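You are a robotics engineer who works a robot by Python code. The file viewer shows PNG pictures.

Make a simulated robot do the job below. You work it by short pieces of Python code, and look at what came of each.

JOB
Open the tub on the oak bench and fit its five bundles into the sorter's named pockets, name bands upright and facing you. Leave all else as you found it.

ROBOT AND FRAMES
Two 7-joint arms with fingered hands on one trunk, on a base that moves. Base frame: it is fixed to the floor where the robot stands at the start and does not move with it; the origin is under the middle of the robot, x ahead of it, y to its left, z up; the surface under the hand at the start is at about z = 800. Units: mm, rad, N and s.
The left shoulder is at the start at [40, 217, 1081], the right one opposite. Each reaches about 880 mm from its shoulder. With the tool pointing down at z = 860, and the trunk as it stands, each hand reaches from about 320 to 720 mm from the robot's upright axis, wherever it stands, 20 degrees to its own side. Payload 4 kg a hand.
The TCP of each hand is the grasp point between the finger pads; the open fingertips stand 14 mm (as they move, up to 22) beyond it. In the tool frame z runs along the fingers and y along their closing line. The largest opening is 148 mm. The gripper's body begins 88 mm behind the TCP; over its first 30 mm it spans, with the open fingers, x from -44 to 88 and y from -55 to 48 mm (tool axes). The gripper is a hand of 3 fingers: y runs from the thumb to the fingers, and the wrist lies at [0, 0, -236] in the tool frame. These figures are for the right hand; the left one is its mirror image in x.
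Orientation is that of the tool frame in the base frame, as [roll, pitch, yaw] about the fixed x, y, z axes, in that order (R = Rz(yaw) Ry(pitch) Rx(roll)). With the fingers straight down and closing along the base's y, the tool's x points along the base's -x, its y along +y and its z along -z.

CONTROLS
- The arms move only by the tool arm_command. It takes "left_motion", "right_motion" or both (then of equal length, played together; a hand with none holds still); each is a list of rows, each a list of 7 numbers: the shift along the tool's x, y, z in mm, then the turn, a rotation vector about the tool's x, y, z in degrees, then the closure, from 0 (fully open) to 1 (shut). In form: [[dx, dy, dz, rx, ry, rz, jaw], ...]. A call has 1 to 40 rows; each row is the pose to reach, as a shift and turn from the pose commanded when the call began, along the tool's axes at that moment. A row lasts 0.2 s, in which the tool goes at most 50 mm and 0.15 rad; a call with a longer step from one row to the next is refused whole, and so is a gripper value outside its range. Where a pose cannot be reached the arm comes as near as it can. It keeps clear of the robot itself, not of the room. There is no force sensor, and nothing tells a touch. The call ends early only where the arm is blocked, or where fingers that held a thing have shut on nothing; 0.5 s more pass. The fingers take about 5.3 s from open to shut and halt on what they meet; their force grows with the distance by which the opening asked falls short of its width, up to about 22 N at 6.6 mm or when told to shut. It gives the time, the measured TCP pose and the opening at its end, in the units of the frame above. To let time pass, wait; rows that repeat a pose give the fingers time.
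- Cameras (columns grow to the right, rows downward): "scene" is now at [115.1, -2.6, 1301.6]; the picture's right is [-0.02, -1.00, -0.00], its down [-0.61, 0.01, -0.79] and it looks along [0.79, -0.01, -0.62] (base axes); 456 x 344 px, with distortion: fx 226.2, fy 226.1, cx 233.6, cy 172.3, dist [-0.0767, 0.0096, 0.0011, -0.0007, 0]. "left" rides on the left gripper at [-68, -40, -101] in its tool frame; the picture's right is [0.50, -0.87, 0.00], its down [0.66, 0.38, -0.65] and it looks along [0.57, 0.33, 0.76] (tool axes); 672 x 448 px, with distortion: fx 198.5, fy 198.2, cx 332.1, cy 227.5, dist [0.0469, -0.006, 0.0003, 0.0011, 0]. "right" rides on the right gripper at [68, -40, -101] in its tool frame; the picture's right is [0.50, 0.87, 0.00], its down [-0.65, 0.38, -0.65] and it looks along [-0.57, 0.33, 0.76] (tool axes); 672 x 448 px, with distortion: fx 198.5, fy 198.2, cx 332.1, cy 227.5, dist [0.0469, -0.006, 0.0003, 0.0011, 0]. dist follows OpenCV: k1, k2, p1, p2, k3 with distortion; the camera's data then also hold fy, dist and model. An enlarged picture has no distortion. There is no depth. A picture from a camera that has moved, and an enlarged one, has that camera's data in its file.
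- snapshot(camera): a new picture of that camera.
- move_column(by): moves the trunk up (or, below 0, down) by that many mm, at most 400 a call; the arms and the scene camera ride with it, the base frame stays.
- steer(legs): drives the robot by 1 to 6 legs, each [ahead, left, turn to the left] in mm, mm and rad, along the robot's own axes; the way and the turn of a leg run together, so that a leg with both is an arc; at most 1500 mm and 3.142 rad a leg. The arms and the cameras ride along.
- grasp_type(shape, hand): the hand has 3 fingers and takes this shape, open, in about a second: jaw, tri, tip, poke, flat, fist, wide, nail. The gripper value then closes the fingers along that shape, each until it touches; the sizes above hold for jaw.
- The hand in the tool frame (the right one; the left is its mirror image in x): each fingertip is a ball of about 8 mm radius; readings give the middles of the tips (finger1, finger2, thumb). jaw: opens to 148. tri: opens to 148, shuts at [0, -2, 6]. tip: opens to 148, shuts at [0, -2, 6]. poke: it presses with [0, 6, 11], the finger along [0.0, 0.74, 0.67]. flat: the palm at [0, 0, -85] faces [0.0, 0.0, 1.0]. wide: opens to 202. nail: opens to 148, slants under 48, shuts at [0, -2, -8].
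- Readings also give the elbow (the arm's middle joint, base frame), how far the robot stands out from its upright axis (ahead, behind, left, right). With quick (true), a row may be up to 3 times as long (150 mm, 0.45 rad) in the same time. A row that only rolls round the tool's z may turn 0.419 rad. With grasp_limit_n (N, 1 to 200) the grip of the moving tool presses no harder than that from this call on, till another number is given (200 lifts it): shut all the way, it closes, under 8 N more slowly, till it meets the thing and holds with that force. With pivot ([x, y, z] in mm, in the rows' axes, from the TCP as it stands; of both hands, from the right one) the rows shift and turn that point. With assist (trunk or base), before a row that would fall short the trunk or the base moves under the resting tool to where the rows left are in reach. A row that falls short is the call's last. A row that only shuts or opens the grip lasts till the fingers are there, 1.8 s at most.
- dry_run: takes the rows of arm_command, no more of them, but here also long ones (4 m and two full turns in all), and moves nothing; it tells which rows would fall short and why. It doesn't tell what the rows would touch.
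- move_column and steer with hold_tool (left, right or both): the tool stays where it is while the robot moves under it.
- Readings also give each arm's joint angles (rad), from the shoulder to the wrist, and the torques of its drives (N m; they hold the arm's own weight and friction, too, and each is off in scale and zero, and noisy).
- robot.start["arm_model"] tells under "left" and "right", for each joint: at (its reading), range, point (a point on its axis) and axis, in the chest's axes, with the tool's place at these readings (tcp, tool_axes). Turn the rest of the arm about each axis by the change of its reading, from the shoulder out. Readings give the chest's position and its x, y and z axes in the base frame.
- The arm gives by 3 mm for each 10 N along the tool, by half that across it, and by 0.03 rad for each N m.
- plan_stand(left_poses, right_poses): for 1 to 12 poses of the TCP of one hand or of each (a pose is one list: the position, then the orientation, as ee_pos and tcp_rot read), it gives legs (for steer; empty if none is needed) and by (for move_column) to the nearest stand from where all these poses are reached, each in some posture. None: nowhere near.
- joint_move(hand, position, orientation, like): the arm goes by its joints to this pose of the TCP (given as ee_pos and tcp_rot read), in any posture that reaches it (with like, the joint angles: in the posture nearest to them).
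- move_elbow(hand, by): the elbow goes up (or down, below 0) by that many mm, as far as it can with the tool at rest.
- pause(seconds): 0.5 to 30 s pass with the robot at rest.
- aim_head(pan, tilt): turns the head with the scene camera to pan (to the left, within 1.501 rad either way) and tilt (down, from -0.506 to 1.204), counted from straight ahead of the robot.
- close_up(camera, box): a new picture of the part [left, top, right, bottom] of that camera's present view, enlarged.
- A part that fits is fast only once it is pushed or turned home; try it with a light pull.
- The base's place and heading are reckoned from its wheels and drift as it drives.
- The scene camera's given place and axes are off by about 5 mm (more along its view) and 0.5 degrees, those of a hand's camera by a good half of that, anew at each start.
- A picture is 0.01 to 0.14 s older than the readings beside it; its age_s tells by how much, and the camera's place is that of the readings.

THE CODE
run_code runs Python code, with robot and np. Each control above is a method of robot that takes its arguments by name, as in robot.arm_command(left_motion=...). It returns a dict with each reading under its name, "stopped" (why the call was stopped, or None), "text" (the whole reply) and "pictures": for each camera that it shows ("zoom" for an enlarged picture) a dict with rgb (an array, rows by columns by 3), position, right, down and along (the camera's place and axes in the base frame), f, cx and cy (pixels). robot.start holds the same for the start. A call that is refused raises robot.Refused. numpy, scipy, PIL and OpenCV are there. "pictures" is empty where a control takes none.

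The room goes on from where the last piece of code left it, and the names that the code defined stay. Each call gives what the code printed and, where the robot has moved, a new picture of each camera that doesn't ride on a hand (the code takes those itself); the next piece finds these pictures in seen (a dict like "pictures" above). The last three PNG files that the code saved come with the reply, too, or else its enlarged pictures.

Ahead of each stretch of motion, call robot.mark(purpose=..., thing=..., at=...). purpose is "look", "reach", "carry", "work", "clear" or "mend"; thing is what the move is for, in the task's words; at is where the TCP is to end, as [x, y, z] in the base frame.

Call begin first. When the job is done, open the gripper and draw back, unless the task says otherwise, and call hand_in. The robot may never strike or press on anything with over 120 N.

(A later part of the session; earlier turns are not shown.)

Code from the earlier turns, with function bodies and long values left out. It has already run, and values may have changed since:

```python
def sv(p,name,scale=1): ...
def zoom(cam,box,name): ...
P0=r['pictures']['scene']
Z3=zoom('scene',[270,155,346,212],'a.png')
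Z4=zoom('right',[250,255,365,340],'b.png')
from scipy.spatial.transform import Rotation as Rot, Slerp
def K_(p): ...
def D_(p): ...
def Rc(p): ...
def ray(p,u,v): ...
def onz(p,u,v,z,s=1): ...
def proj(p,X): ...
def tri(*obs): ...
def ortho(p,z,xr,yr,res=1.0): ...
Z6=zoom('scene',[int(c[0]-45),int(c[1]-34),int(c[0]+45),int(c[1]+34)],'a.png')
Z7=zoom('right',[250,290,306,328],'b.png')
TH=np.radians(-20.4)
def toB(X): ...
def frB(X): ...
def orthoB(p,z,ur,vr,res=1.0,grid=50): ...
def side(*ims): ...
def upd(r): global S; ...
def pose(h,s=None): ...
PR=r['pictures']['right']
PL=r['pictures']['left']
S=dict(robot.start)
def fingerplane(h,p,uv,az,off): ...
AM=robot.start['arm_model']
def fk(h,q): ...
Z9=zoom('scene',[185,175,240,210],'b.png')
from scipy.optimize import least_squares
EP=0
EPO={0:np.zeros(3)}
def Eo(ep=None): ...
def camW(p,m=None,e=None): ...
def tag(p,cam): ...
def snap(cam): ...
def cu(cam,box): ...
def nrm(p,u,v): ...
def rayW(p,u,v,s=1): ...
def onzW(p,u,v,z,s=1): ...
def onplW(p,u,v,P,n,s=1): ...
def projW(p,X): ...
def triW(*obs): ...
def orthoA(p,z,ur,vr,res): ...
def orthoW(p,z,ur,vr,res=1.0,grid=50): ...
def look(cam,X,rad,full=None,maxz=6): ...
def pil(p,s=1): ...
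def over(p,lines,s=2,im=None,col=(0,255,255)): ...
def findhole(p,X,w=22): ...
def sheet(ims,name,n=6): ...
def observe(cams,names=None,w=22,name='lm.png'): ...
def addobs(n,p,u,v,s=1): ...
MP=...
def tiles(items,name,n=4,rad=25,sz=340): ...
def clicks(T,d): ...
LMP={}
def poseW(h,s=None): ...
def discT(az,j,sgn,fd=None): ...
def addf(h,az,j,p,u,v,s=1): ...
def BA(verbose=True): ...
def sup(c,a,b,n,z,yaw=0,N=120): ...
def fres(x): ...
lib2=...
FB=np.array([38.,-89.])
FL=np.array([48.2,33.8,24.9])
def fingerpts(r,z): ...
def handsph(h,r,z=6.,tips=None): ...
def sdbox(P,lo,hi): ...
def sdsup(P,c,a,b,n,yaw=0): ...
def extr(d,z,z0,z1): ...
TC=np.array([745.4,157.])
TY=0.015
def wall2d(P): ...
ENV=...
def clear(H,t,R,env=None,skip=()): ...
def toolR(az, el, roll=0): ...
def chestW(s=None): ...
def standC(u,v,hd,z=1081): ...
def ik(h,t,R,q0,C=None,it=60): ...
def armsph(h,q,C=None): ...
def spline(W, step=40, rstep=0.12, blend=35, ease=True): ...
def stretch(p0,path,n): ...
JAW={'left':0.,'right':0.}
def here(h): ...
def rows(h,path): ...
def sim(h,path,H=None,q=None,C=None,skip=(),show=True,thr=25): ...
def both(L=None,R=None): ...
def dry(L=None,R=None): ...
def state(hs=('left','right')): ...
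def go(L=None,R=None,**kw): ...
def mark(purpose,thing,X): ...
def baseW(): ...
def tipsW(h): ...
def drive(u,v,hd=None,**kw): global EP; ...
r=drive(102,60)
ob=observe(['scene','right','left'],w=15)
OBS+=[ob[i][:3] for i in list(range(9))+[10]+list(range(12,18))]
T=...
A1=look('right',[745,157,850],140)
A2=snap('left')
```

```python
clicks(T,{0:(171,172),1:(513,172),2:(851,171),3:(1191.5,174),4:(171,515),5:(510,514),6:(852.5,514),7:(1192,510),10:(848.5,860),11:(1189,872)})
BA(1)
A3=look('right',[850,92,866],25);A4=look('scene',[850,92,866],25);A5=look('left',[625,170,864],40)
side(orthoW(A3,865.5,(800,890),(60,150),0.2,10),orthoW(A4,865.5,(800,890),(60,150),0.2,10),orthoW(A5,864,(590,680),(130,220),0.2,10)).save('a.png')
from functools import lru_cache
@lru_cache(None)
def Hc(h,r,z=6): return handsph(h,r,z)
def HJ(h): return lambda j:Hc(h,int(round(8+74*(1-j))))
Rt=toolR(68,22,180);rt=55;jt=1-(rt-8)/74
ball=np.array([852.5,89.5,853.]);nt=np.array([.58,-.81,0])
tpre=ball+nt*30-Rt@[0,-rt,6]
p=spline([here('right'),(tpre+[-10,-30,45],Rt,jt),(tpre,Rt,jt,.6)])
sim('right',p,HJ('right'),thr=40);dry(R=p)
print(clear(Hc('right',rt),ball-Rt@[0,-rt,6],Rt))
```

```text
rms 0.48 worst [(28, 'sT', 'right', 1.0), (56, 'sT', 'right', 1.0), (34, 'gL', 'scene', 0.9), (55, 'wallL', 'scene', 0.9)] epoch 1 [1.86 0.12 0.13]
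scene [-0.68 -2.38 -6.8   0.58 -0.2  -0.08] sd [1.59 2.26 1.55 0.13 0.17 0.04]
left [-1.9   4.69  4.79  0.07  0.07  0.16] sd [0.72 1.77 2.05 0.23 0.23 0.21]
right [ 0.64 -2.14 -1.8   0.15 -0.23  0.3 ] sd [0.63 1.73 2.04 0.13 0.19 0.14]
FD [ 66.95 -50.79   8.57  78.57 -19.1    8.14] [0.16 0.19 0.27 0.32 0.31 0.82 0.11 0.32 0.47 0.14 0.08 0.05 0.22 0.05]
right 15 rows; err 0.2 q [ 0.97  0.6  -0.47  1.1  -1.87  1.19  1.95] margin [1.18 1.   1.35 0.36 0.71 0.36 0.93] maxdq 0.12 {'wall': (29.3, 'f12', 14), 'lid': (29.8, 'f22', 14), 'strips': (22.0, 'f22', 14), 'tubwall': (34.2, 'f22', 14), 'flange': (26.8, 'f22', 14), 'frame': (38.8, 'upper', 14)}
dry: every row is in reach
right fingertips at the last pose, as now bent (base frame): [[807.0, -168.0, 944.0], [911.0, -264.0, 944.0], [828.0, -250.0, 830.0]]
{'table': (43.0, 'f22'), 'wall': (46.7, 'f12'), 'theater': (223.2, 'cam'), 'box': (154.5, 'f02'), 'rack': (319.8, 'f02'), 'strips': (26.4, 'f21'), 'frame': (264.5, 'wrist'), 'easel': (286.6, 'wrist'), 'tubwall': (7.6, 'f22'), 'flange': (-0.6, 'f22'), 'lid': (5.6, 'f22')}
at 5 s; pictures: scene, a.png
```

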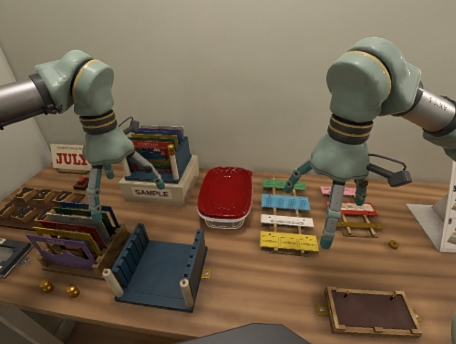

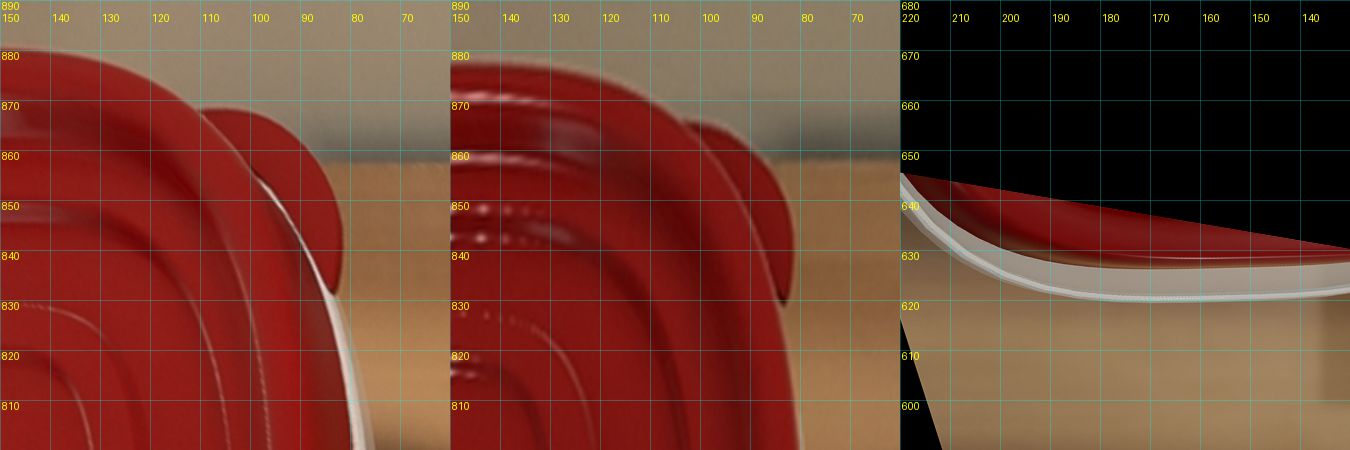

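```python
tpre=ball+[0,-42,12]-Rt@[0,-rt,6]
p=spline([here('right'),(tpre+[-15,-40,30],Rt,jt),(tpre,Rt,jt,.7)])
sim('right',p,HJ('right'),thr=40)
mark('reach','tub lid tab',tpre)
r=go(R=p);print(r['text'])
ob=observe(['scene','right'],w=10)
A6=snap('right');pil(A6,2).save('a.png')
A7=look('right',[853,85,862],45);pil(A7,2).save('b.png')
```

```text
right 15 rows; err 0.3 q [ 0.93  0.68 -0.48  1.23 -1.84  1.18  2.03] margin [1.18 1.08 1.35 0.36 0.71 0.36 0.91] maxdq 0.12 {'frame': (34.4, 'upper', 14), 'strips': (34.0, 'f22', 14), 'tubwall': (37.6, 'f22', 14), 'flange': (33.4, 'f22', 14), 'lid': (34.0, 'f22', 14)}
right miss [-0.24  0.88  1.56] [-0.07 -0.28  0.21]
right W [857.9   62.32 919.8 ] z [ 0.35  0.86 -0.37] gap 93.1 [[47.9, 26.4, 5.6], [-47.9, 27.1, 5.8], [-0.4, -55.8, 5.8]] q [0.927, 0.696, -0.487, 1.271, -1.836, 1.169, 2.059] tau [18.64, 6.43, 5.33, 3.43, 0.34, -0.08, 0.08]
time_s: 9.7
left_ee_pos: [663.0, 142.6, 991.3]
left_tcp_rot: [3.14, -0.002, 3.141]
left_finger_gap: 148.2
left_shape: jaw
left_fingertips: [[-70.9, 41.3, 6.6], [71.1, 41.5, 6.1], [-0.5, -81.4, 7.1]]
left_joint angles: [1.944, 0.428, -1.717, 1.431, -1.901, 1.997, -1.243]
left_joint torques: [19.11, -1.37, 6.99, -0.72, -0.11, 0.09, 0.05]
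left_elbow: [478.7, 355.5, 1205.1]
right_ee_pos: [823.5, -241.9, 919.8]
right_tcp_rot: [1.954, 0.005, 2.403]
right_finger_gap: 93.1
right_shape: jaw
right_fingertips: [[47.9, 26.4, 5.6], [-47.9, 27.1, 5.8], [-0.4, -55.8, 5.8]]
right_joint angles: [0.927, 0.696, -0.487, 1.271, -1.836, 1.169, 2.059]
right_joint torques: [18.64, 6.43, 5.33, 3.43, 0.34, -0.08, 0.08]
right_elbow: [403.9, -421.7, 927.2]
right joints allow a turn about the tool's z of: [1.396, -5.061]
trunk travel left (down, up): [-250.0, 255.0]
robot x, y, heading: [121.9, 14.0, -0.002]
stands out: [761.0, 276.0, 412.0, 518.0]
chest position: [123.0, 17.5, 1080.2]
chest axes: [[1.0, -0.0013, -0.005], [0.0013, 1.0, 0.0009], [0.005, -0.0009, 1.0]]
head pan, tilt: [-0.251, 0.62]
at 10 s; pictures: scene, lm.png, a.png, b.png
```

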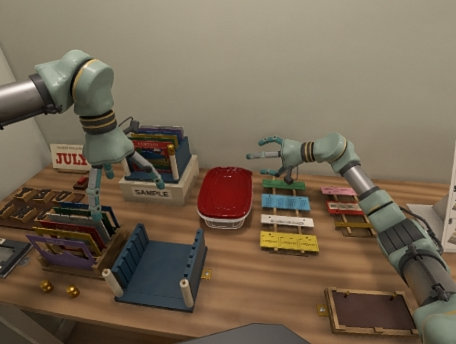

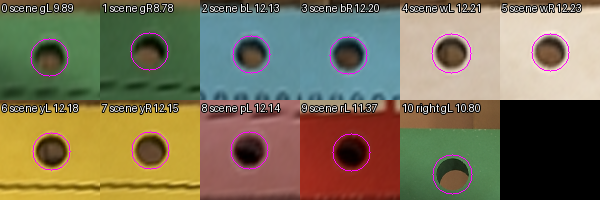

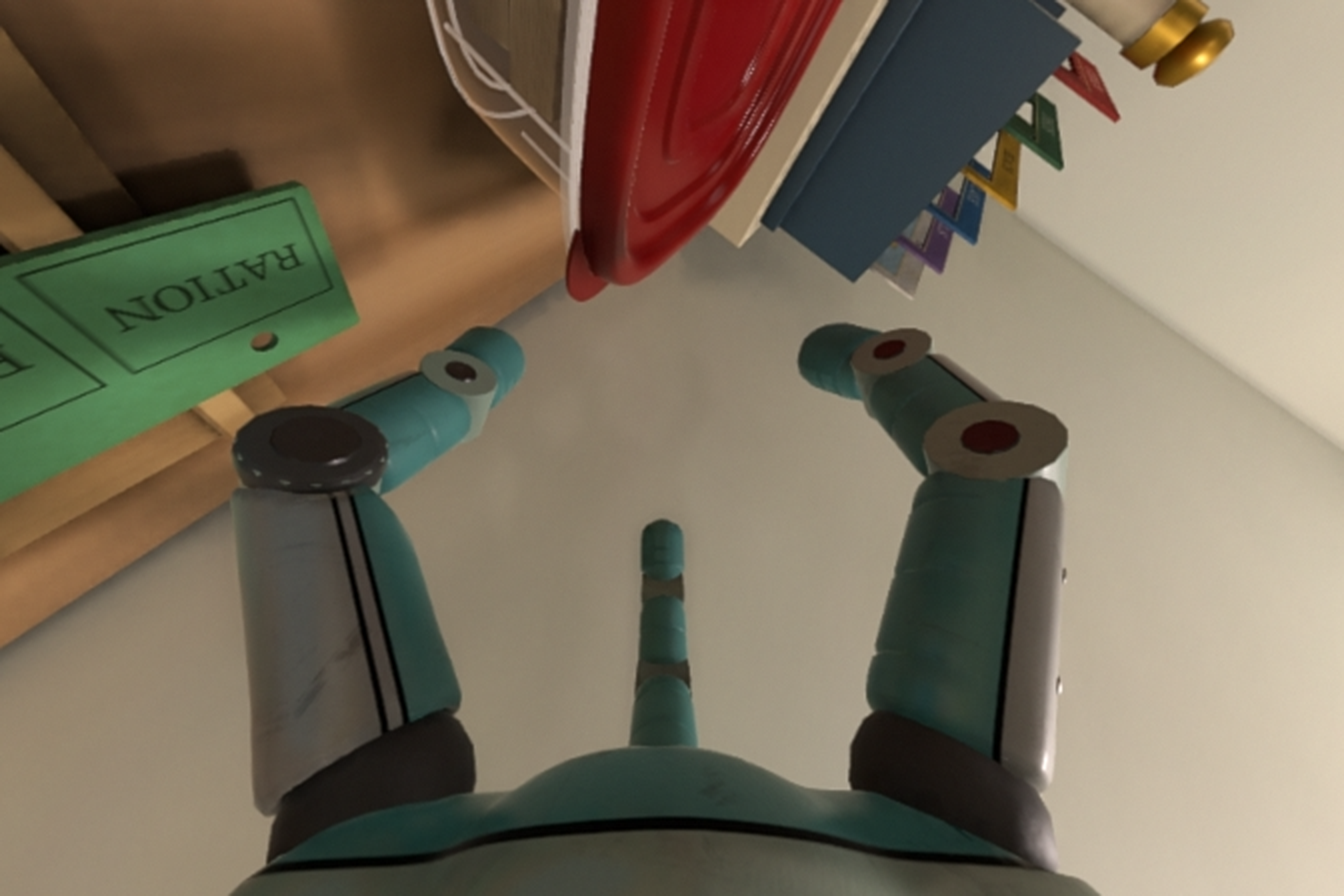

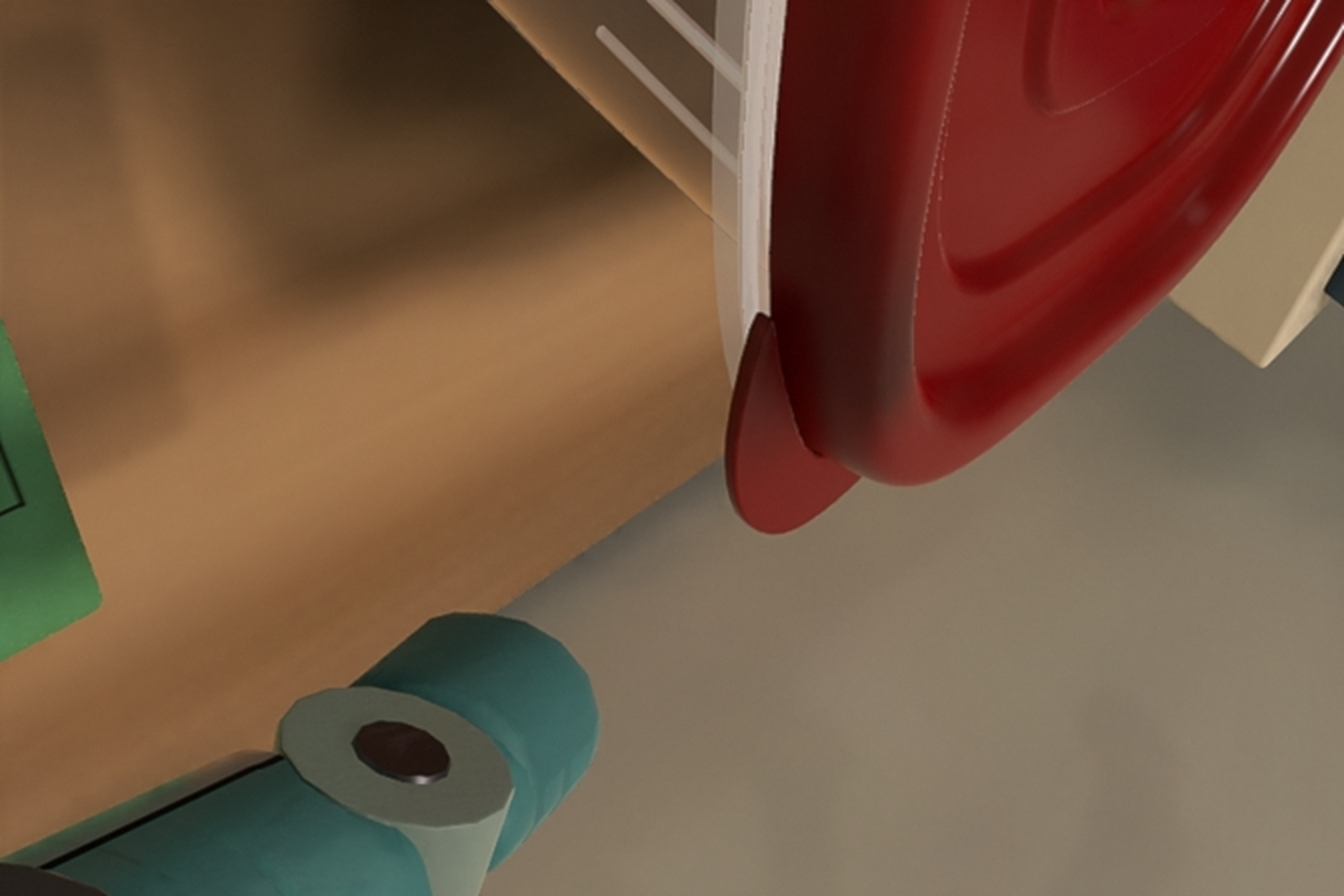

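```python
OBS+=[ob[i][:3] for i in range(11)]
LMP['tabroot']=np.array([828,83,866.])
addobs('tabroot',A7,763,314,2);addobs('tabroot',Z7,331,505,2);addobs('tabroot',Z6,973,296,3)
BA(2)
zt=LMP['tabroot'][2]
side(orthoW(A3,zt,(800,890),(60,150),0.2,10),orthoW(A4,zt,(800,890),(60,150),0.2,10),orthoW(A7,zt,(800,890),(60,150),0.2,10)).save('a.png')
def circ3(p,X,r):
    o,R=camW(p);d=X-o;d/=np.linalg.norm(d);a=np.cross(d,R[:,1]);a/=np.linalg.norm(a);b=np.cross(d,a)
    return np.array([X+r*(a*np.cos(t)+b*np.sin(t)) for t in np.linspace(0,2*np.pi,25)])
print(tipsW('right'))
over(A7,[circ3(A7,x,8) for x in tipsW('right')],1).save('b.png')
A8=look('scene',[853,50,880],70);over(A8,[circ3(A8,x,8) for x in tipsW('right')],2).save('c.png')
```

```text
rms 0.5 worst [(43, 'gL', 'right', 1.2), (28, 'sT', 'right', 1.1), (56, 'sT', 'right', 1.0), (45, 'bR', 'right', 1.0)] epoch 1 [1.44 0.66 0.07]
scene [ 0.05 -1.92 -5.81  0.5  -0.28 -0.09] sd [1.34 1.49 0.66 0.11 0.14 0.04]
left [-1.94  3.9   5.85  0.05  0.08  0.15] sd [0.72 0.76 0.88 0.23 0.23 0.21]
right [ 0.27 -2.91 -0.78  0.12 -0.01  0.28] sd [0.57 0.73 0.77 0.11 0.13 0.13]
FD [ 66.9  -49.58   8.56  78.51 -17.82   8.06] [0.05 0.2  0.14 0.36 0.33 0.84 0.24 0.43 0.32 0.15 0.14 0.14 0.33 0.1 ]
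bL [786.45  20.79 817.98] [1.9  0.98 1.38]
bR [785.21 -79.56 817.95] [2.05 0.92 1.4 ]
gL [868.76  19.69 817.98] [2.   1.05 1.39]
gR [867.16 -80.37 817.98] [2.44 1.29 1.4 ]
nut [ 630.13 -318.84  812.27] [5.16 3.23 5.62]
pL [ 827.43 -183.5   817.97] [2.34 1.39 1.4 ]
postL [424.26 351.81 909.5 ] [0.74 0.7  1.33]
postR [425.21 192.66 908.97] [0.71 0.63 1.35]
rL [ 737.18 -185.46  817.98] [2.18 1.36 1.4 ]
sF [444.47 -87.52 806.03] [0.85 0.62 1.67]
sT [504.16 172.83 805.07] [1.04 0.98 1.69]
tabroot [826.41  83.88 865.75] [1.53 1.53 1.07]
wL [691.92  21.87 817.98] [1.5  0.82 1.37]
wR [690.85 -78.44 817.96] [1.61 0.75 1.39]
wallL [569.48 342.13 884.31] [0.82 0.69 1.32]
yL [627.51  22.72 817.98] [1.25 0.73 1.36]
yR [626.3  -77.64 817.98] [1.34 0.67 1.38]
[[818.57  93.94 941.95]
 [907.66  58.71 943.01]
 [852.39  47.47 865.88]]
at 10 s; pictures: a.png, b.png, c.png
```

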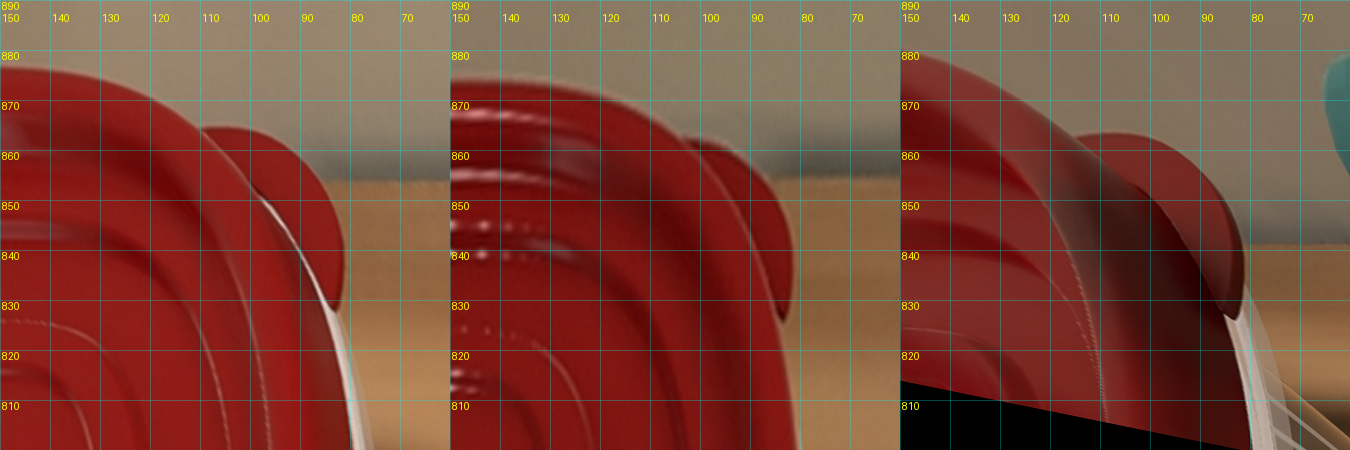

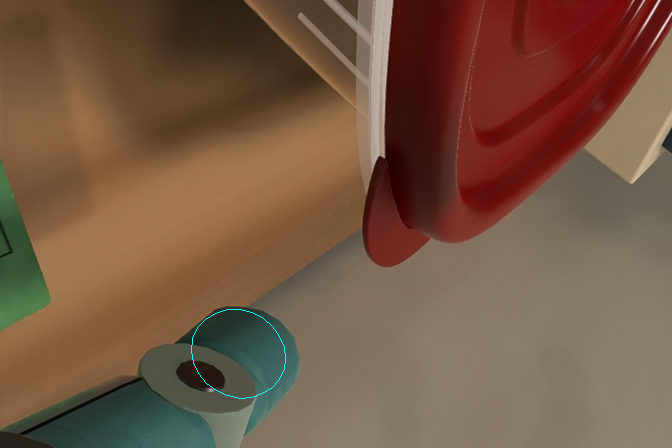

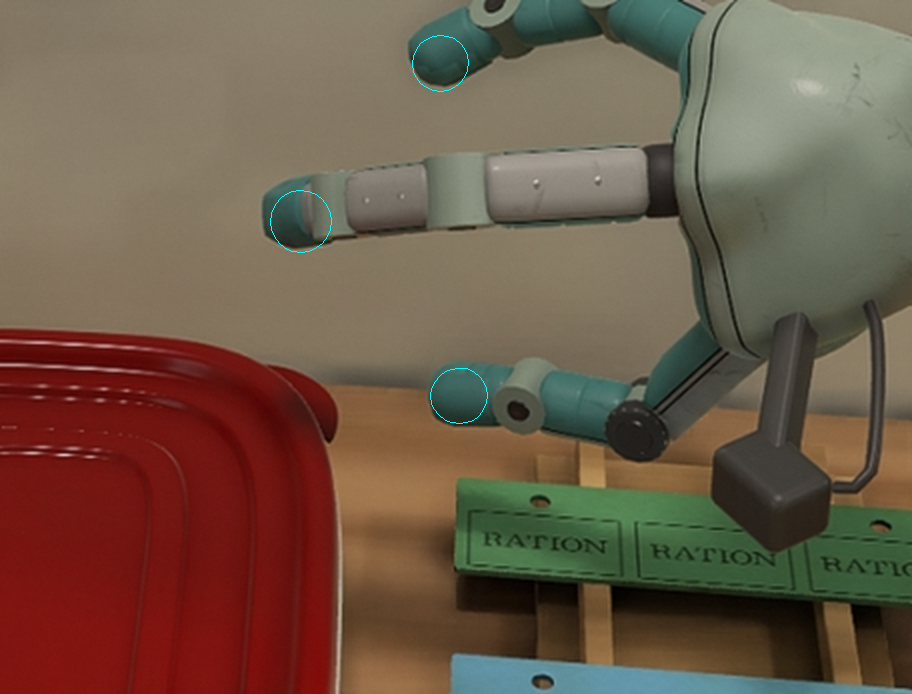

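```python
t,R=poseW('right')
thumb=t+R@[0,-55,6]
ball=np.array([854,91.5,853.]);t1=t+ball-thumb
mark('reach','tub lid tab',t1)
go(R=spline([here('right'),(t1+[3,-16,0],R,jt),(t1,R,jt,.5)],step=20,blend=8))
B0=look('right',[853,90,862],45);B0s=look('scene',[745,157,850],150)
mark('work','tub lid tab',t1+[0,0,11])
t,R=poseW('right')
go(R=spline([here('right'),(t1+[0,0,11],R,jt)],step=4))
B1=look('right',[853,90,862],45);B1s=look('scene',[745,157,850],150)
side(pil(B0),pil(B1)).save('a.png');side(pil(B0s,1.5),pil(B1s,1.5)).save('b.png')
```

```text
right miss [-0.39 -0.31  1.85] [-0.  0. -0.]
right W [858.94 105.21 908.1 ] z [ 0.35  0.86 -0.37] gap 93.2 [[47.9, 26.4, 5.6], [-47.9, 27.1, 5.8], [-0.4, -55.8, 5.8]] q [0.942, 0.616, -0.522, 1.246, -1.887, 1.114, 2.107] tau [20.12, 4.76, 5.0, 3.59, 0.35, -0.19, 0.05]
right miss [-0.99  0.43 -0.75] [ 0.11 -0.04  0.  ]
right W [858.34 105.95 916.5 ] z [ 0.35  0.86 -0.37] gap 94.3 [[47.9, 26.4, 5.6], [-47.9, 27.1, 5.8], [-0.4, -55.4, 6.4]] q [0.956, 0.62, -0.525, 1.251, -1.892, 1.122, 2.121] tau [20.61, 5.39, 6.08, 3.81, 0.39, -0.31, 0.05]
at 13 s; pictures: scene, a.png, b.png
```

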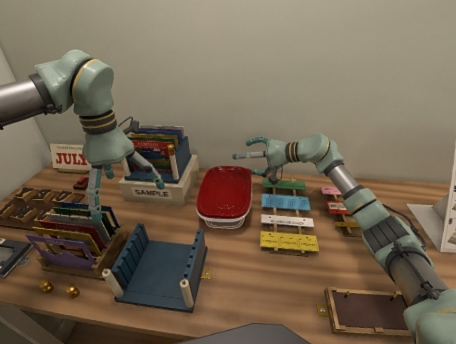

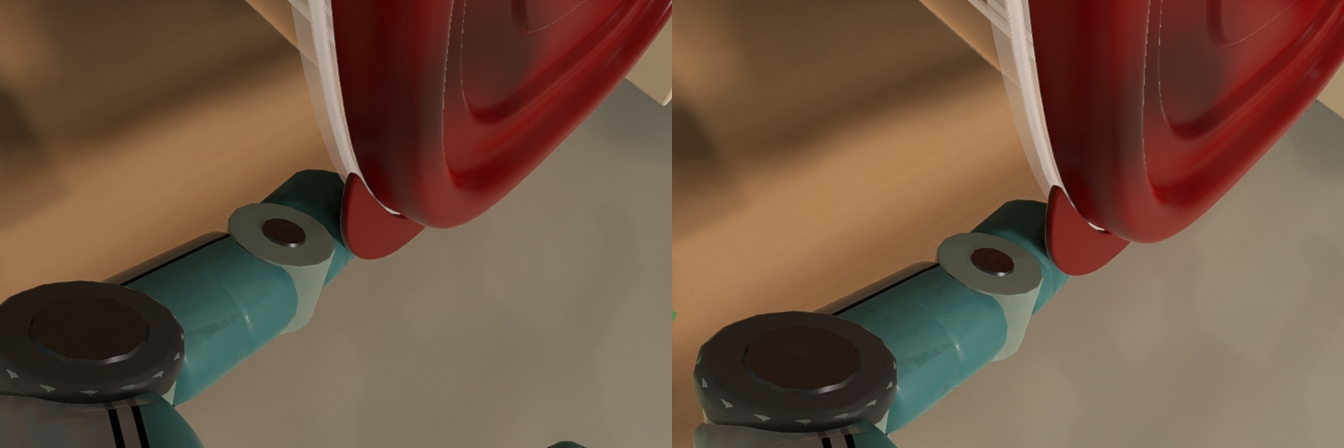

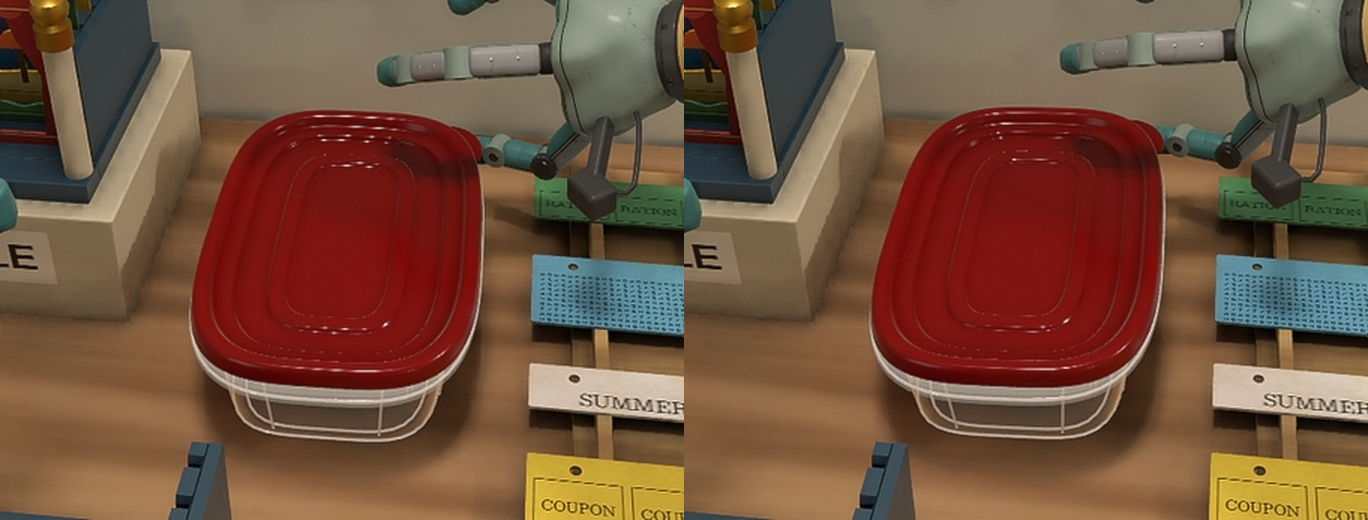

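```python
def fplane(h,p,uv,az,off,s=2,tp=None):
    t,R=tp or poseW(h); o,d=rayW(p,*uv,s); o=R.T@(o-t); d=R.T@d;az=np.radians(az)
    e=np.array([np.cos(az),np.sin(az),0]); n=np.array([-e[1],e[0],0]); 
    if n@o<0:n=-n
    X=o+d*(off-n@o)/(n@d); return np.array([X@e,X[2]])
pn=snap('right')
print(fplane('right',pn,(460,371),-90,8.06),fplane('right',pn,(990,437),30,8.56),fplane('right',pn,(889,349),30,8.06))
# wall taper from silhouettes
for nm,p,uv,s in [('Z9L',Z9,(204,495),3),('Z9R',Z9,(1122,470),3),('A7',A7,(712,218),2),('A7b',A7,(600,108),2),('A7c',A7,(490,0),2),('Z7',Z7,(505,335),2),('Z4',Z4,(1095,385),2),('A1',A1,(388,397),2)]:
    o,d=rayW(p,*uv,s);zs=np.linspace(801,864,200);P=o+np.outer((zs-o[2])/d[2],d)
    dd=sdsup(P,TC,98.5,61,4.3,TY);i=(dd-0.17*(zs-803)).argmin();print(nm,P[i],dd[i].round(1))
```

```text
[ 59.1  -19.18] [ 65.34 -49.08] [ 63.94 -14.52]
Z9L [661.9  212.13 830.13] 3.3
Z9R [708.64  95.67 806.07] 0.0
A7 [839.26 107.78 843.74] 4.8
A7b [837.88 109.52 826.96] 2.6
A7c [836.15 110.65 811.13] 0.6
Z7 [828.89 101.41 837.41] 3.7
Z4 [647.29 199.94 825.38] 4.6
A1 [828.61 100.16 833.29] 4.6
at 13 s; pictures: none, as the robot has not moved
```

```python
def wall2d(P):
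    k=np.clip((P[:,2]-803)/57,0,1.2);return sdsup(P,TC,98.5+6.7*k,61+6.7*k,4.3,TY)
def armgeo(h,q=None,C=None):
    c,A=C or chestW();_,_,p,ax=fk(h,S[h+'_joint angles'] if q is None else q);return p@A.T+c,ax@A.T
ims=[]
for h in ('left','right'):
    p,ax=armgeo(h);Z=look('scene',p[5],150 if h=='left' else 130);t,R=poseW(h)
    im=over(Z,[circ3(Z,p[5],54),np.array([p[3],p[4],p[5],t])]+[circ3(Z,p[5]+(p[4]-p[5])*k,35) for k in (.5,1)],1.45)
    im=over(Z,[np.array([p[5],p[5]+60*ax[5]])],1.45,im,(255,0,0));im=over(Z,[np.array([p[5],p[5]-60*ax[5]])],1.45,im,(255,255,0));ims.append(im)
    print(h,p[5],ax[4],ax[5],ax[6])
side(*ims).save('a.png')
p,ax=armgeo('right');Z=look('scene',p[3],160);over(Z,[circ3(Z,p[3],55),p[1:6]],2).save('b.png')
```

```text
left [ 566.94  364.98 1228.83] [-0.81  0.59 -0.06] [-0.03  0.86  0.5 ] [-0. -0.  1.]
right [ 772.1   -98.29 1007.98] [0.78 0.51 0.36] [-0.15  0.86  0.5 ] [ 0.35  0.86 -0.37]
at 13 s; pictures: a.png, b.png
```

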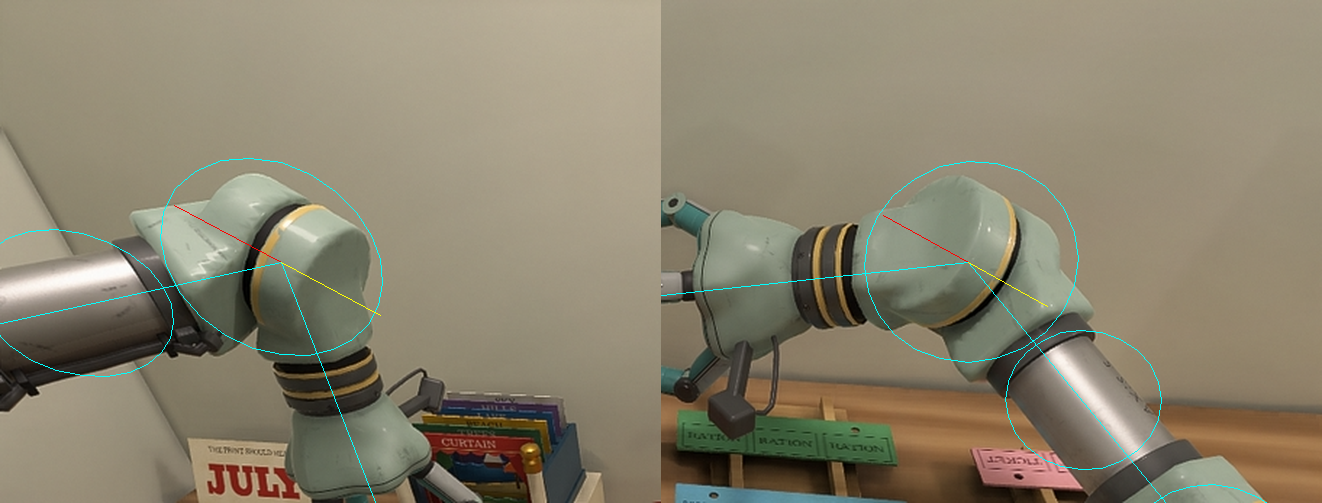

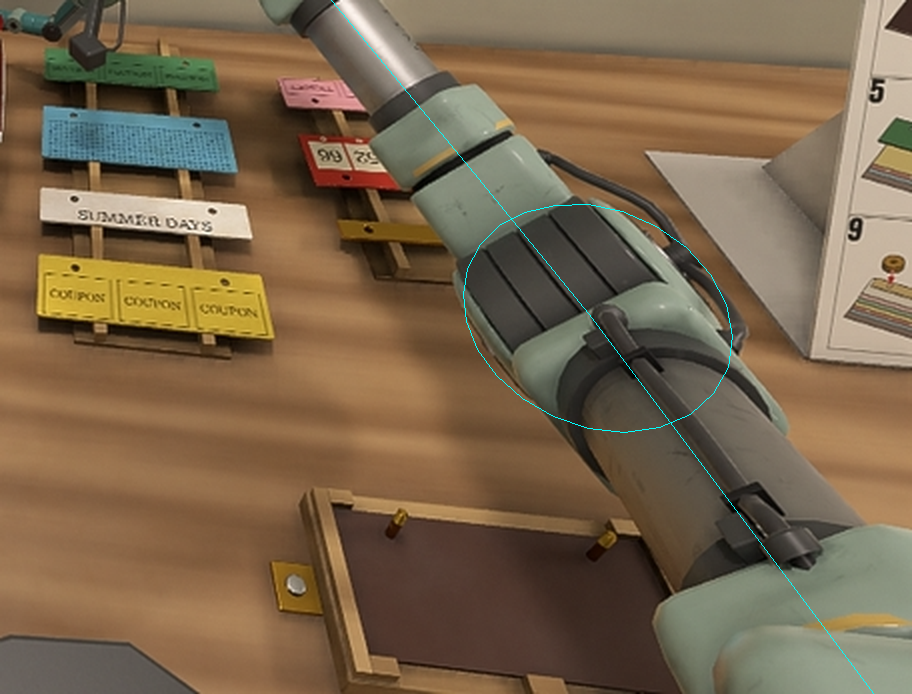

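```python
def zr(r): return 6. if r<=82 else -89+np.sqrt(104.9**2-(r-38)**2)
@lru_cache(None)
def Hw(h,r): return handsph(h,r,zr(r))
def holdpose(az,el,zt=812,mg=3):
    R=toolR(az,el)
    for u in range(712,660,-2):
        v=156.;r=84
        for it in range(6):
            H=Hw('left',round(r*2)/2);t=np.array([u,v,zt])-R@[0,r/2,zr(r)];P=H[0][:,:3]@R.T+t;d=ENV['tubwall'](P)-H[0][:,3]
            a=np.char.startswith(H[1],'f0');b=np.char.startswith(H[1],'f1');dl,dr=d[a].min(),d[b].min()
            v-=(dl-dr)/2;r-=(dl+dr)/2/.8
        c=clear(H,t,R)
        if min(c['flange'][0],c['lid'][0])>mg: break
    return t,R,r,P[a][d[a].argmin()],P[b][d[b].argmin()],(int(d[a].argmin()),int(d[b].argmin())),{k:x for k,x in c.items() if x[0]<20}
for az in (8,14,20):
    for el in (3,8,13):
        t,R,r_,pl,pr,ii,c=holdpose(az,el);print(az,el,t,round(r_,1),pl,pr,ii,c)
```

```text
8 3 [697.45 157.35 854.67] 84.9 [656.51 218.18 818.23] [669.5   88.7  819.56] (11, 10) {'table': (4.0, 'f02'), 'theater': (1.3, 'cam'), 'tubwall': (0.0, 'f11'), 'flange': (5.1, 'body'), 'lid': (11.1, 'body')}
code25:1: RuntimeWarning: invalid value encountered in sqrt
  def zr(r): return 6. if r<=82 else -89+np.sqrt(104.9**2-(r-38)**2)
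Traceback (most recent call last):
  File "code25", line 17, in <module>
    t,R,r_,pl,pr,ii,c=holdpose(az,el);print(az,el,t,round(r_,1),pl,pr,ii,c)
                      ~~~~~~~~^^^^^^^
  File "code25", line 9, in holdpose
    H=Hw('left',round(r*2)/2);t=np.array([u,v,zt])-R@[0,r/2,zr(r)];P=H[0][:,:3]@R.T+t;d=ENV['tubwall'](P)-H[0][:,3]
  File "code25", line 3, in Hw
    def Hw(h,r): return handsph(h,r,zr(r))
                        ~~~~~~~^^^^^^^^^^^
ValueError: Residuals are not finite in the initial point.
at 13 s; pictures: none, as the robot has not moved
```

```python
def holdpose(az,el,zt=812,mg=3,u0=706):
    R=toolR(az,el)
    for u in range(u0,660,-2):
        v=156.;r=84
        for it in range(8):
            H=Hw('left',round(r*2)/2);t=np.array([u,v,zt])-R@[0,r/2,zr(r)];P=H[0][:,:3]@R.T+t;d=ENV['tubwall'](P)-H[0][:,3]
            a=np.char.startswith(H[1],'f0');b=np.char.startswith(H[1],'f1');dl,dr=d[a].min(),d[b].min()
            v=np.clip(v-(dl-dr)/2,140,170);r=np.clip(r-(dl+dr)/2/.8,60,105)
        c=clear(H,t,R)
        if min(c['flange'][0],c['lid'][0])>mg and min(d[a].argmin(),d[b].argmin())>=13: break
    return t,R,r,P[a][d[a].argmin()],P[b][d[b].argmin()],(int(d[a].argmin()),int(d[b].argmin())),{k:x for k,x in c.items() if x[0]<20}
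for az in (8,14,20):
    for el in (5,10,15):
        t,R,r_,pl,pr,ii,c=holdpose(az,el);print(az,el,t,round(r_,1),pl,pr,ii,c)
```

```text
8 5 [691.57 155.72 852.75] 80.7 [672.23 222.68 813.62] [703.75  86.6  811.88] (16, 19) {'table': (3.9, 'f02'), 'theater': (-1.1, 'cam'), 'tubwall': (0.1, 'f02'), 'flange': (10.8, 'body'), 'lid': (16.5, 'body')}
8 10 [693.08 155.97 852.75] 80.7 [670.45 222.21 814.78] [701.72  86.78 812.07] (16, 19) {'table': (4.1, 'f02'), 'theater': (6.4, 'body'), 'tubwall': (-0.1, 'f12'), 'flange': (7.1, 'f10'), 'lid': (13.5, 'body')}
8 15 [692.5  156.01 852.14] 79.8 [670.58 222.36 814.39] [697.63  86.77 811.95] (17, 19) {'table': (3.9, 'f02'), 'theater': (6.3, 'body'), 'tubwall': (0.1, 'f02'), 'flange': (3.2, 'f10'), 'lid': (11.5, 'f10')}
14 5 [691.73 155.39 853.65] 82.6 [661.58 219.14 814.78] [711.32  86.64 812.03] (15, 19) {'table': (4.0, 'f02'), 'theater': (3.1, 'cam'), 'tubwall': (-0.1, 'f12'), 'flange': (9.5, 'body'), 'lid': (14.3, 'body')}
14 10 [692.96 155.77 853.46] 82.0 [663.35 220.   815.05] [708.97  86.57 812.04] (16, 19) {'table': (4.0, 'f02'), 'theater': (10.6, 'cam'), 'tubwall': (0.0, 'f02'), 'flange': (6.1, 'f10'), 'lid': (11.6, 'body')}
14 15 [690.46 155.34 852.32] 80.1 [665.36 220.6  813.14] [702.84  86.58 811.89] (18, 19) {'table': (3.9, 'f02'), 'theater': (14.6, 'body'), 'tubwall': (0.1, 'f02'), 'flange': (4.2, 'f10'), 'lid': (11.5, 'f10')}
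20 5 [694.89 155.26 854.65] 84.6 [656.48 216.77 814.85] [721.06  86.45 811.89] (15, 19) {'table': (3.9, 'f02'), 'theater': (5.0, 'cam'), 'tubwall': (0.1, 'f02'), 'flange': (5.4, 'body'), 'lid': (9.2, 'body')}
20 10 [696.21 155.94 854.46] 84.2 [654.96 216.04 816.29] [719.    86.36 811.98] (15, 19) {'table': (4.0, 'f02'), 'theater': (14.1, 'cam'), 'tubwall': (0.1, 'f02'), 'flange': (3.5, 'f10'), 'lid': (6.8, 'body')}
20 15 [690.45 154.49 852.85] 81.3 [658.32 217.44 813.25] [710.12  86.55 811.94] (18, 19) {'table': (3.9, 'f02'), 'tubwall': (0.0, 'f02'), 'flange': (4.0, 'f10'), 'lid': (10.4, 'f10')}
at 13 s; pictures: none, as the robot has not moved
```

```python
def hp(u,v,zt,az,el,r):
    R=toolR(az,el);return np.array([u,v,zt])-R@[0,r/2,zr(r)],R
near={k:ENV[k] for k in ('table','theater','box','strips','tubwall','flange','lid')}
for r_ in (92,98):
  for zt in (900,880,865,850,835,822):
    best=[]
    for u in range(640,690,4):
      for v in (146,150,154,158):
        for az in (10,14,18):
          for el in (12,20,28,36):
            t,R=hp(u,v,zt,az,el,r_);c=clear(Hw('left',r_),t,R,near);best.append((min(min(x[0] for x in c.values()),14)-0.02*el+.01*(u-640),u,v,az,el,min(x[0] for x in c.values())))
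    best.sort(reverse=True);print(r_,zt,[b[1:] for b in best[:3]])
```

```text
92 900 [(688, 158, 18, 12, 17.0), (688, 158, 14, 12, 17.0), (688, 158, 10, 12, 17.0)]
92 880 [(640, 146, 10, 12, 9.1), (640, 146, 10, 20, 9.1), (640, 146, 10, 28, 9.1)]
92 865 [(640, 146, 14, 28, 6.3), (640, 146, 14, 36, 6.3), (640, 146, 10, 28, 5.8)]
92 850 [(640, 146, 14, 36, 7.6), (640, 146, 10, 36, 7.2), (640, 150, 10, 36, 6.6)]
92 835 [(644, 146, 10, 36, 9.6), (644, 150, 10, 36, 8.6), (660, 146, 18, 12, 7.8)]
92 822 [(664, 146, 18, 12, 11.3), (660, 146, 18, 20, 11.0), (660, 146, 14, 20, 10.7)]
98 900 [(688, 158, 18, 12, 17.0), (688, 158, 14, 12, 17.1), (688, 158, 10, 12, 17.2)]
98 880 [(640, 146, 10, 20, 12.9), (640, 146, 10, 28, 12.9), (640, 146, 10, 36, 12.9)]
98 865 [(640, 146, 14, 28, 10.6), (640, 146, 14, 36, 10.6), (640, 146, 10, 28, 10.0)]
98 850 [(640, 146, 10, 36, 10.9), (640, 146, 14, 36, 10.8), (640, 150, 10, 36, 10.5)]
98 835 [(644, 146, 10, 36, 11.3), (644, 150, 10, 36, 10.3), (644, 146, 14, 36, 10.2)]
98 822 [(668, 146, 18, 12, 10.3), (664, 146, 18, 12, 10.3), (660, 146, 18, 20, 10.3)]
at 13 s; pictures: none, as the robot has not moved
```

```python
def jw(r): return float(np.clip(1-2*(r-8)/202,0,1))
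def HW(h): return lambda j:Hw(h,int(round(8+101*(1-j))))
W0=(*hp(630,160,950,8,38,98),jw(98));W1=(*hp(640,146,885,12,30,98),jw(98),.7)
W2=(*hp(643,146,840,13,27,98),jw(98),.5);W3=(*hp(664,148,822,15,16,96),jw(96),.4);W4=(*hp(686,154,813,14,11,90),jw(90),.3)
pL=spline([here('left'),W0,W1]);q=sim('left',pL,HW('left'),thr=40);dry(L=pL)
pL2=spline([W1,W2,W3,W4],blend=15);sim('left',pL2,HW('left'),q=q,thr=40);dry(L=pL+pL2)
q2=sim('left',pL2,None,q=q,thr=80);print(armgeo('left',q2)[0][[1,3,5]])
```

```text
left 17 rows; err 0.2 q [ 1.98 -0.13 -2.13  1.88 -2.85  1.55  1.74] margin [0.98 0.27 0.44 0.61 0.01 0.87 1.26] maxdq 0.29 {'theater': (28.0, 'f01', 16), 'tubwall': (27.0, 'f12', 16), 'flange': (20.6, 'f02', 16), 'lid': (15.0, 'f12', 16)}
dry: every row is in reach
left fingertips at the last pose, as now bent (base frame): [[669.0, -19.0, 888.0], [648.0, -159.0, 888.0], [719.0, -98.0, 994.0]]
left 13 rows; err 97.8 q [ 1.93 -0.39 -2.56  1.73 -2.85  1.65  2.3 ] margin [0.91 0.01 0.01 0.64 0.01 1.21 0.7 ] maxdq 0.16 {'theater': (2.4, 'f00', 2), 'tubwall': (6.0, 'f02', 12), 'flange': (3.5, 'f10', 12), 'lid': (11.0, 'f10', 10), 'strips': (12.5, 'f12', 4), 'table': (5.0, 'f02', 12)}
dry: left hand would fall short: row 22, 23, 24, 25, 26, 27, 28, 29, 30 (row 22: the arm would meet the robot's body; short by 7.0 mm and 0.07 rad; another posture of the arm reaches the last pose; with assist the robot looks for a place from which the rows are in reach)
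left fingertips at the last pose, as now bent (base frame): [[705.0, -26.0, 816.0], [689.0, -167.0, 816.0], [720.0, -99.0, 937.0]]
left 13 rows; err 97.8 q [ 1.93 -0.39 -2.56  1.73 -2.85  1.65  2.3 ] margin [0.91 0.01 0.01 0.64 0.01 1.21 0.7 ] maxdq 0.16 {'theater': (35.0, 'fore', 7)}
[[  68.07  276.44 1080.96]
 [ 420.71  242.58 1174.65]
 [ 483.05  119.13  931.84]]
at 13 s; pictures: scene
```

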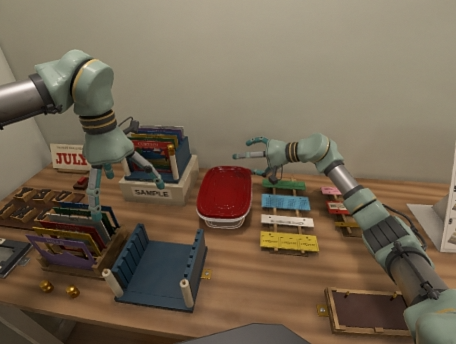

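```python
def allik(h,t,R,C=None,n=150,seed=0):
    rng=np.random.default_rng(seed);lim=np.array(AM[h]['range']);out=[]
    for i in range(n):
        q,e=ik(h,t,R,rng.uniform(lim[:,0]*.8,lim[:,1]*.8),C,it=50)
        if e<.5 and all(np.abs(q-o).max()>.2 for o in out): out.append(q)
    return sorted(out,key=lambda q:(q[5]>0,q[2]))
def showik(h,t,R,C=None,n=120):
    lim=np.array(AM[h]['range'])
    for q in allik(h,t,R,C,n):
        c=clear(armsph(h,q,C),np.zeros(3),np.eye(3));print(q,'mg %.2f'%np.minimum(q-lim[:,0],lim[:,1]-q).min(),armgeo(h,q,C)[0][3].round(),min(c.items(),key=lambda k:k[1][0]))
print(S['left_joint angles'])
showik('left',W4[0],W4[1])
print('heading 0, v0 0');showik('left',W4[0],W4[1],standC(120,0,0))
```

```text
[1.944, 0.428, -1.716, 1.431, -1.901, 1.997, -1.241]
[ 1.56 -0.15 -2.18  1.71  0.84 -2.   -0.28] mg 0.25 [ 431.  327. 1061.] ('theater', (1.1, 'fore'))
[ 1.29 -0.02 -1.85  1.71  0.56 -2.02 -0.66] mg 0.38 [407. 363. 972.] ('theater', (-24.8, 'fore'))
[ 1.11  0.01 -1.63  1.71  0.36 -1.95 -0.93] mg 0.41 [383. 365. 915.] ('theater', (-34.5, 'fore'))
[ 0.94  0.   -1.43  1.71  0.17 -1.85 -1.19] mg 0.41 [356. 353. 867.] ('theater', (-39.7, 'fore'))
[ 0.78 -0.03 -1.25  1.71 -0.01 -1.72 -1.43] mg 0.37 [328. 330. 828.] ('theater', (-37.8, 'fore'))
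[ 0.64 -0.09 -1.09  1.71 -0.16 -1.58 -1.65] mg 0.31 [302. 300. 800.] ('theater', (-26.9, 'fore'))
[ 0.39 -0.28 -0.77  1.71 -0.42 -1.25 -2.1 ] mg 0.12 [251. 216. 770.] ('table', (-6.6, 'fore'))
[ 0.29 -0.39 -0.63  1.71 -0.51 -1.09 -2.31] mg 0.01 [232. 171. 771.] ('table', (1.3, 'fore'))
[ 0.89 -0.   -1.38  1.71  2.12  1.81  0.75] mg 0.40 [348. 348. 856.] ('theater', (-42.0, 'fore'))
[ 0.53 -0.16 -0.94  1.71  2.03  1.44  0.46] mg 0.24 [279. 266. 781.] ('theater', (-14.4, 'fore'))
[ 0.29 -0.39 -0.63  1.71  2.04  1.09  0.24] mg 0.01 [232. 171. 771.] ('table', (1.2, 'fore'))
heading 0, v0 0
[ 1.7   0.24 -2.45  2.13  1.13 -2.4   0.28] mg 0.11 [ 521.  284. 1105.] ('theater', (27.6, 'fore'))
[ 1.54  0.39 -2.22  2.13  1.01 -2.46  0.06] mg 0.34 [ 508.  331. 1054.] ('theater', (13.6, 'fore'))
[ 1.28  0.51 -1.88  2.13  0.76 -2.42 -0.33] mg 0.39 [479. 368. 980.] ('theater', (-6.3, 'fore'))
[ 1.08  0.54 -1.62  2.13  0.55 -2.33 -0.63] mg 0.39 [451. 377. 926.] ('theater', (-28.7, 'upper'))
[ 0.89  0.53 -1.38  2.13  0.36 -2.2  -0.91] mg 0.39 [422. 374. 879.] ('theater', (-42.7, 'upper'))
[ 0.75  0.5  -1.21  2.13  0.22 -2.09 -1.11] mg 0.39 [399. 364. 846.] ('theater', (-38.5, 'upper'))
[ 0.59  0.43 -1.    2.13  0.07 -1.94 -1.37] mg 0.39 [368. 342. 807.] ('table', (-46.8, 'upper'))
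[ 0.43  0.3  -0.78  2.13 -0.09 -1.75 -1.66] mg 0.39 [331. 304. 770.] ('theater', (-39.4, 'fore'))
[ 0.28  0.11 -0.53  2.13 -0.24 -1.5  -2.02] mg 0.39 [289. 239. 739.] ('table', (-33.9, 'fore'))
[ 0.12 -0.39 -0.08  2.13 -0.31 -1.01 -2.8 ] mg 0.01 [234.  73. 752.] ('table', (-6.8, 'fore'))
[ 1.31  0.5  -1.92  2.13  2.06  2.43  0.99] mg 0.39 [482. 365. 987.] ('theater', (-4.5, 'fore'))
[ 0.74  0.5  -1.2   2.13  1.94  2.09  0.6 ] mg 0.39 [397. 364. 844.] ('theater', (-37.3, 'upper'))
[ 0.59  0.42 -0.99  2.13  1.95  1.94  0.51] mg 0.39 [367. 341. 806.] ('table', (-47.2, 'upper'))
[ 0.32  0.17 -0.59  2.13  2.01  1.57  0.29] mg 0.39 [300. 258. 745.] ('table', (-32.4, 'fore'))
[ 0.2  -0.07 -0.36  2.13  2.1   1.31  0.12] mg 0.33 [262. 179. 731.] ('table', (-22.8, 'fore'))
[ 0.12 -0.39 -0.08  2.13  2.3   1.   -0.2 ] mg 0.01 [234.  73. 752.] ('table', (-6.9, 'fore'))
at 13 s; pictures: none, as the robot has not moved
```

```python
c0,A0=chestW()
for dz in (130,190):
    C=(c0+[0,0,dz],A0);print('dz',dz);showik('left',W4[0],W4[1],C)
    q,e=ik('right',*poseW('right'),S['right_joint angles'],C);print('right',q,e,armgeo('right',q,C)[0][3])
```

```text
dz 130
[ 1.39 -0.34 -2.56  1.39  0.78 -1.83 -0.05] mg 0.01 [ 424.  261. 1127.] ('theater', (24.4, 'fore'))
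[ 1.17 -0.13 -2.14  1.39  0.41 -1.84 -0.45] mg 0.28 [ 396.  323. 1055.] ('theater', (-3.8, 'fore'))
[ 0.9  -0.02 -1.73  1.39  0.01 -1.67 -0.87] mg 0.38 [346. 339. 980.] ('theater', (-25.2, 'fore'))
[ 0.64 -0.03 -1.35  1.39 -0.33 -1.43 -1.25] mg 0.37 [292. 316. 924.] ('theater', (-23.4, 'fore'))
[ 0.44 -0.12 -1.03  1.39 -0.61 -1.16 -1.56] mg 0.29 [247. 271. 891.] ('theater', (-9.0, 'fore'))
[ 0.16 -0.39 -0.51  1.39 -0.99 -0.65 -2.06] mg 0.01 [196. 161. 888.] ('theater', (25.4, 'fore'))
[ 0.87 -0.02 -1.69  1.39  2.12  1.65  1.23] mg 0.38 [340. 338. 973.] ('theater', (-26.3, 'fore'))
[ 0.65 -0.03 -1.35  1.39  1.99  1.43  1.07] mg 0.37 [292. 316. 924.] ('theater', (-23.5, 'fore'))
[ 0.49 -0.09 -1.11  1.39  1.92  1.24  0.98] mg 0.31 [259. 285. 898.] ('theater', (-13.8, 'fore'))
[ 0.3  -0.22 -0.8   1.39  1.85  0.94  0.86] mg 0.18 [219. 225. 881.] ('theater', (5.9, 'fore'))
[ 0.16 -0.39 -0.51  1.39  1.82  0.65  0.74] mg 0.01 [196. 161. 888.] ('theater', (25.4, 'fore'))
right [ 0.81  0.51 -0.48  0.99 -1.74  1.02  1.76] 0.03797658215907091 [ 515.07 -195.5  1005.44]
dz 190
[ 1.2  -0.33 -2.56  1.17  0.61 -1.73 -0.14] mg 0.01 [ 403.  259. 1123.] ('theater', (22.1, 'fore'))
[ 1.01 -0.15 -2.13  1.17  0.21 -1.68 -0.49] mg 0.25 [ 371.  304. 1067.] ('theater', (0.6, 'fore'))
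[ 0.88 -0.09 -1.88  1.17 -0.03 -1.59 -0.71] mg 0.31 [ 344.  314. 1033.] ('theater', (-9.5, 'fore'))
[ 0.63 -0.07 -1.44  1.17 -0.44 -1.34 -1.07] mg 0.33 [290. 301. 980.] ('theater', (-16.1, 'fore'))
[ 0.48 -0.11 -1.17  1.17 -0.69 -1.15 -1.27] mg 0.29 [258. 276. 958.] ('theater', (-10.5, 'fore'))
[ 0.38 -0.17 -0.97  1.17 -0.88 -0.98 -1.41] mg 0.24 [235. 249. 946.] ('theater', (-1.9, 'fore'))
[ 0.17 -0.39 -0.46  1.17 -1.39 -0.54 -1.69] mg 0.01 [200. 163. 948.] ('theater', (24.3, 'fore'))
[ 0.83 -0.08 -1.78  1.17  2.12  1.54  1.45] mg 0.32 [ 333.  314. 1021.] ('theater', (-12.2, 'fore'))
[ 0.61 -0.07 -1.4   1.17  1.93  1.31  1.31] mg 0.33 [285. 298. 976.] ('theater', (-15.9, 'fore'))
[ 0.49 -0.11 -1.18  1.17  1.83  1.15  1.25] mg 0.29 [258. 276. 958.] ('theater', (-10.8, 'fore'))
[ 0.29 -0.24 -0.78  1.17  1.66  0.83  1.18] mg 0.17 [218. 220. 942.] ('theater', (7.4, 'fore'))
[ 0.17 -0.39 -0.46  1.17  1.48  0.54  1.18] mg 0.01 [200. 163. 948.] ('theater', (24.3, 'fore'))
right [ 0.8   0.43 -0.45  0.78 -1.65  1.02  1.5 ] 0.06571987372864921 [ 511.63 -170.49 1054.31]
at 13 s; pictures: none, as the robot has not moved
```

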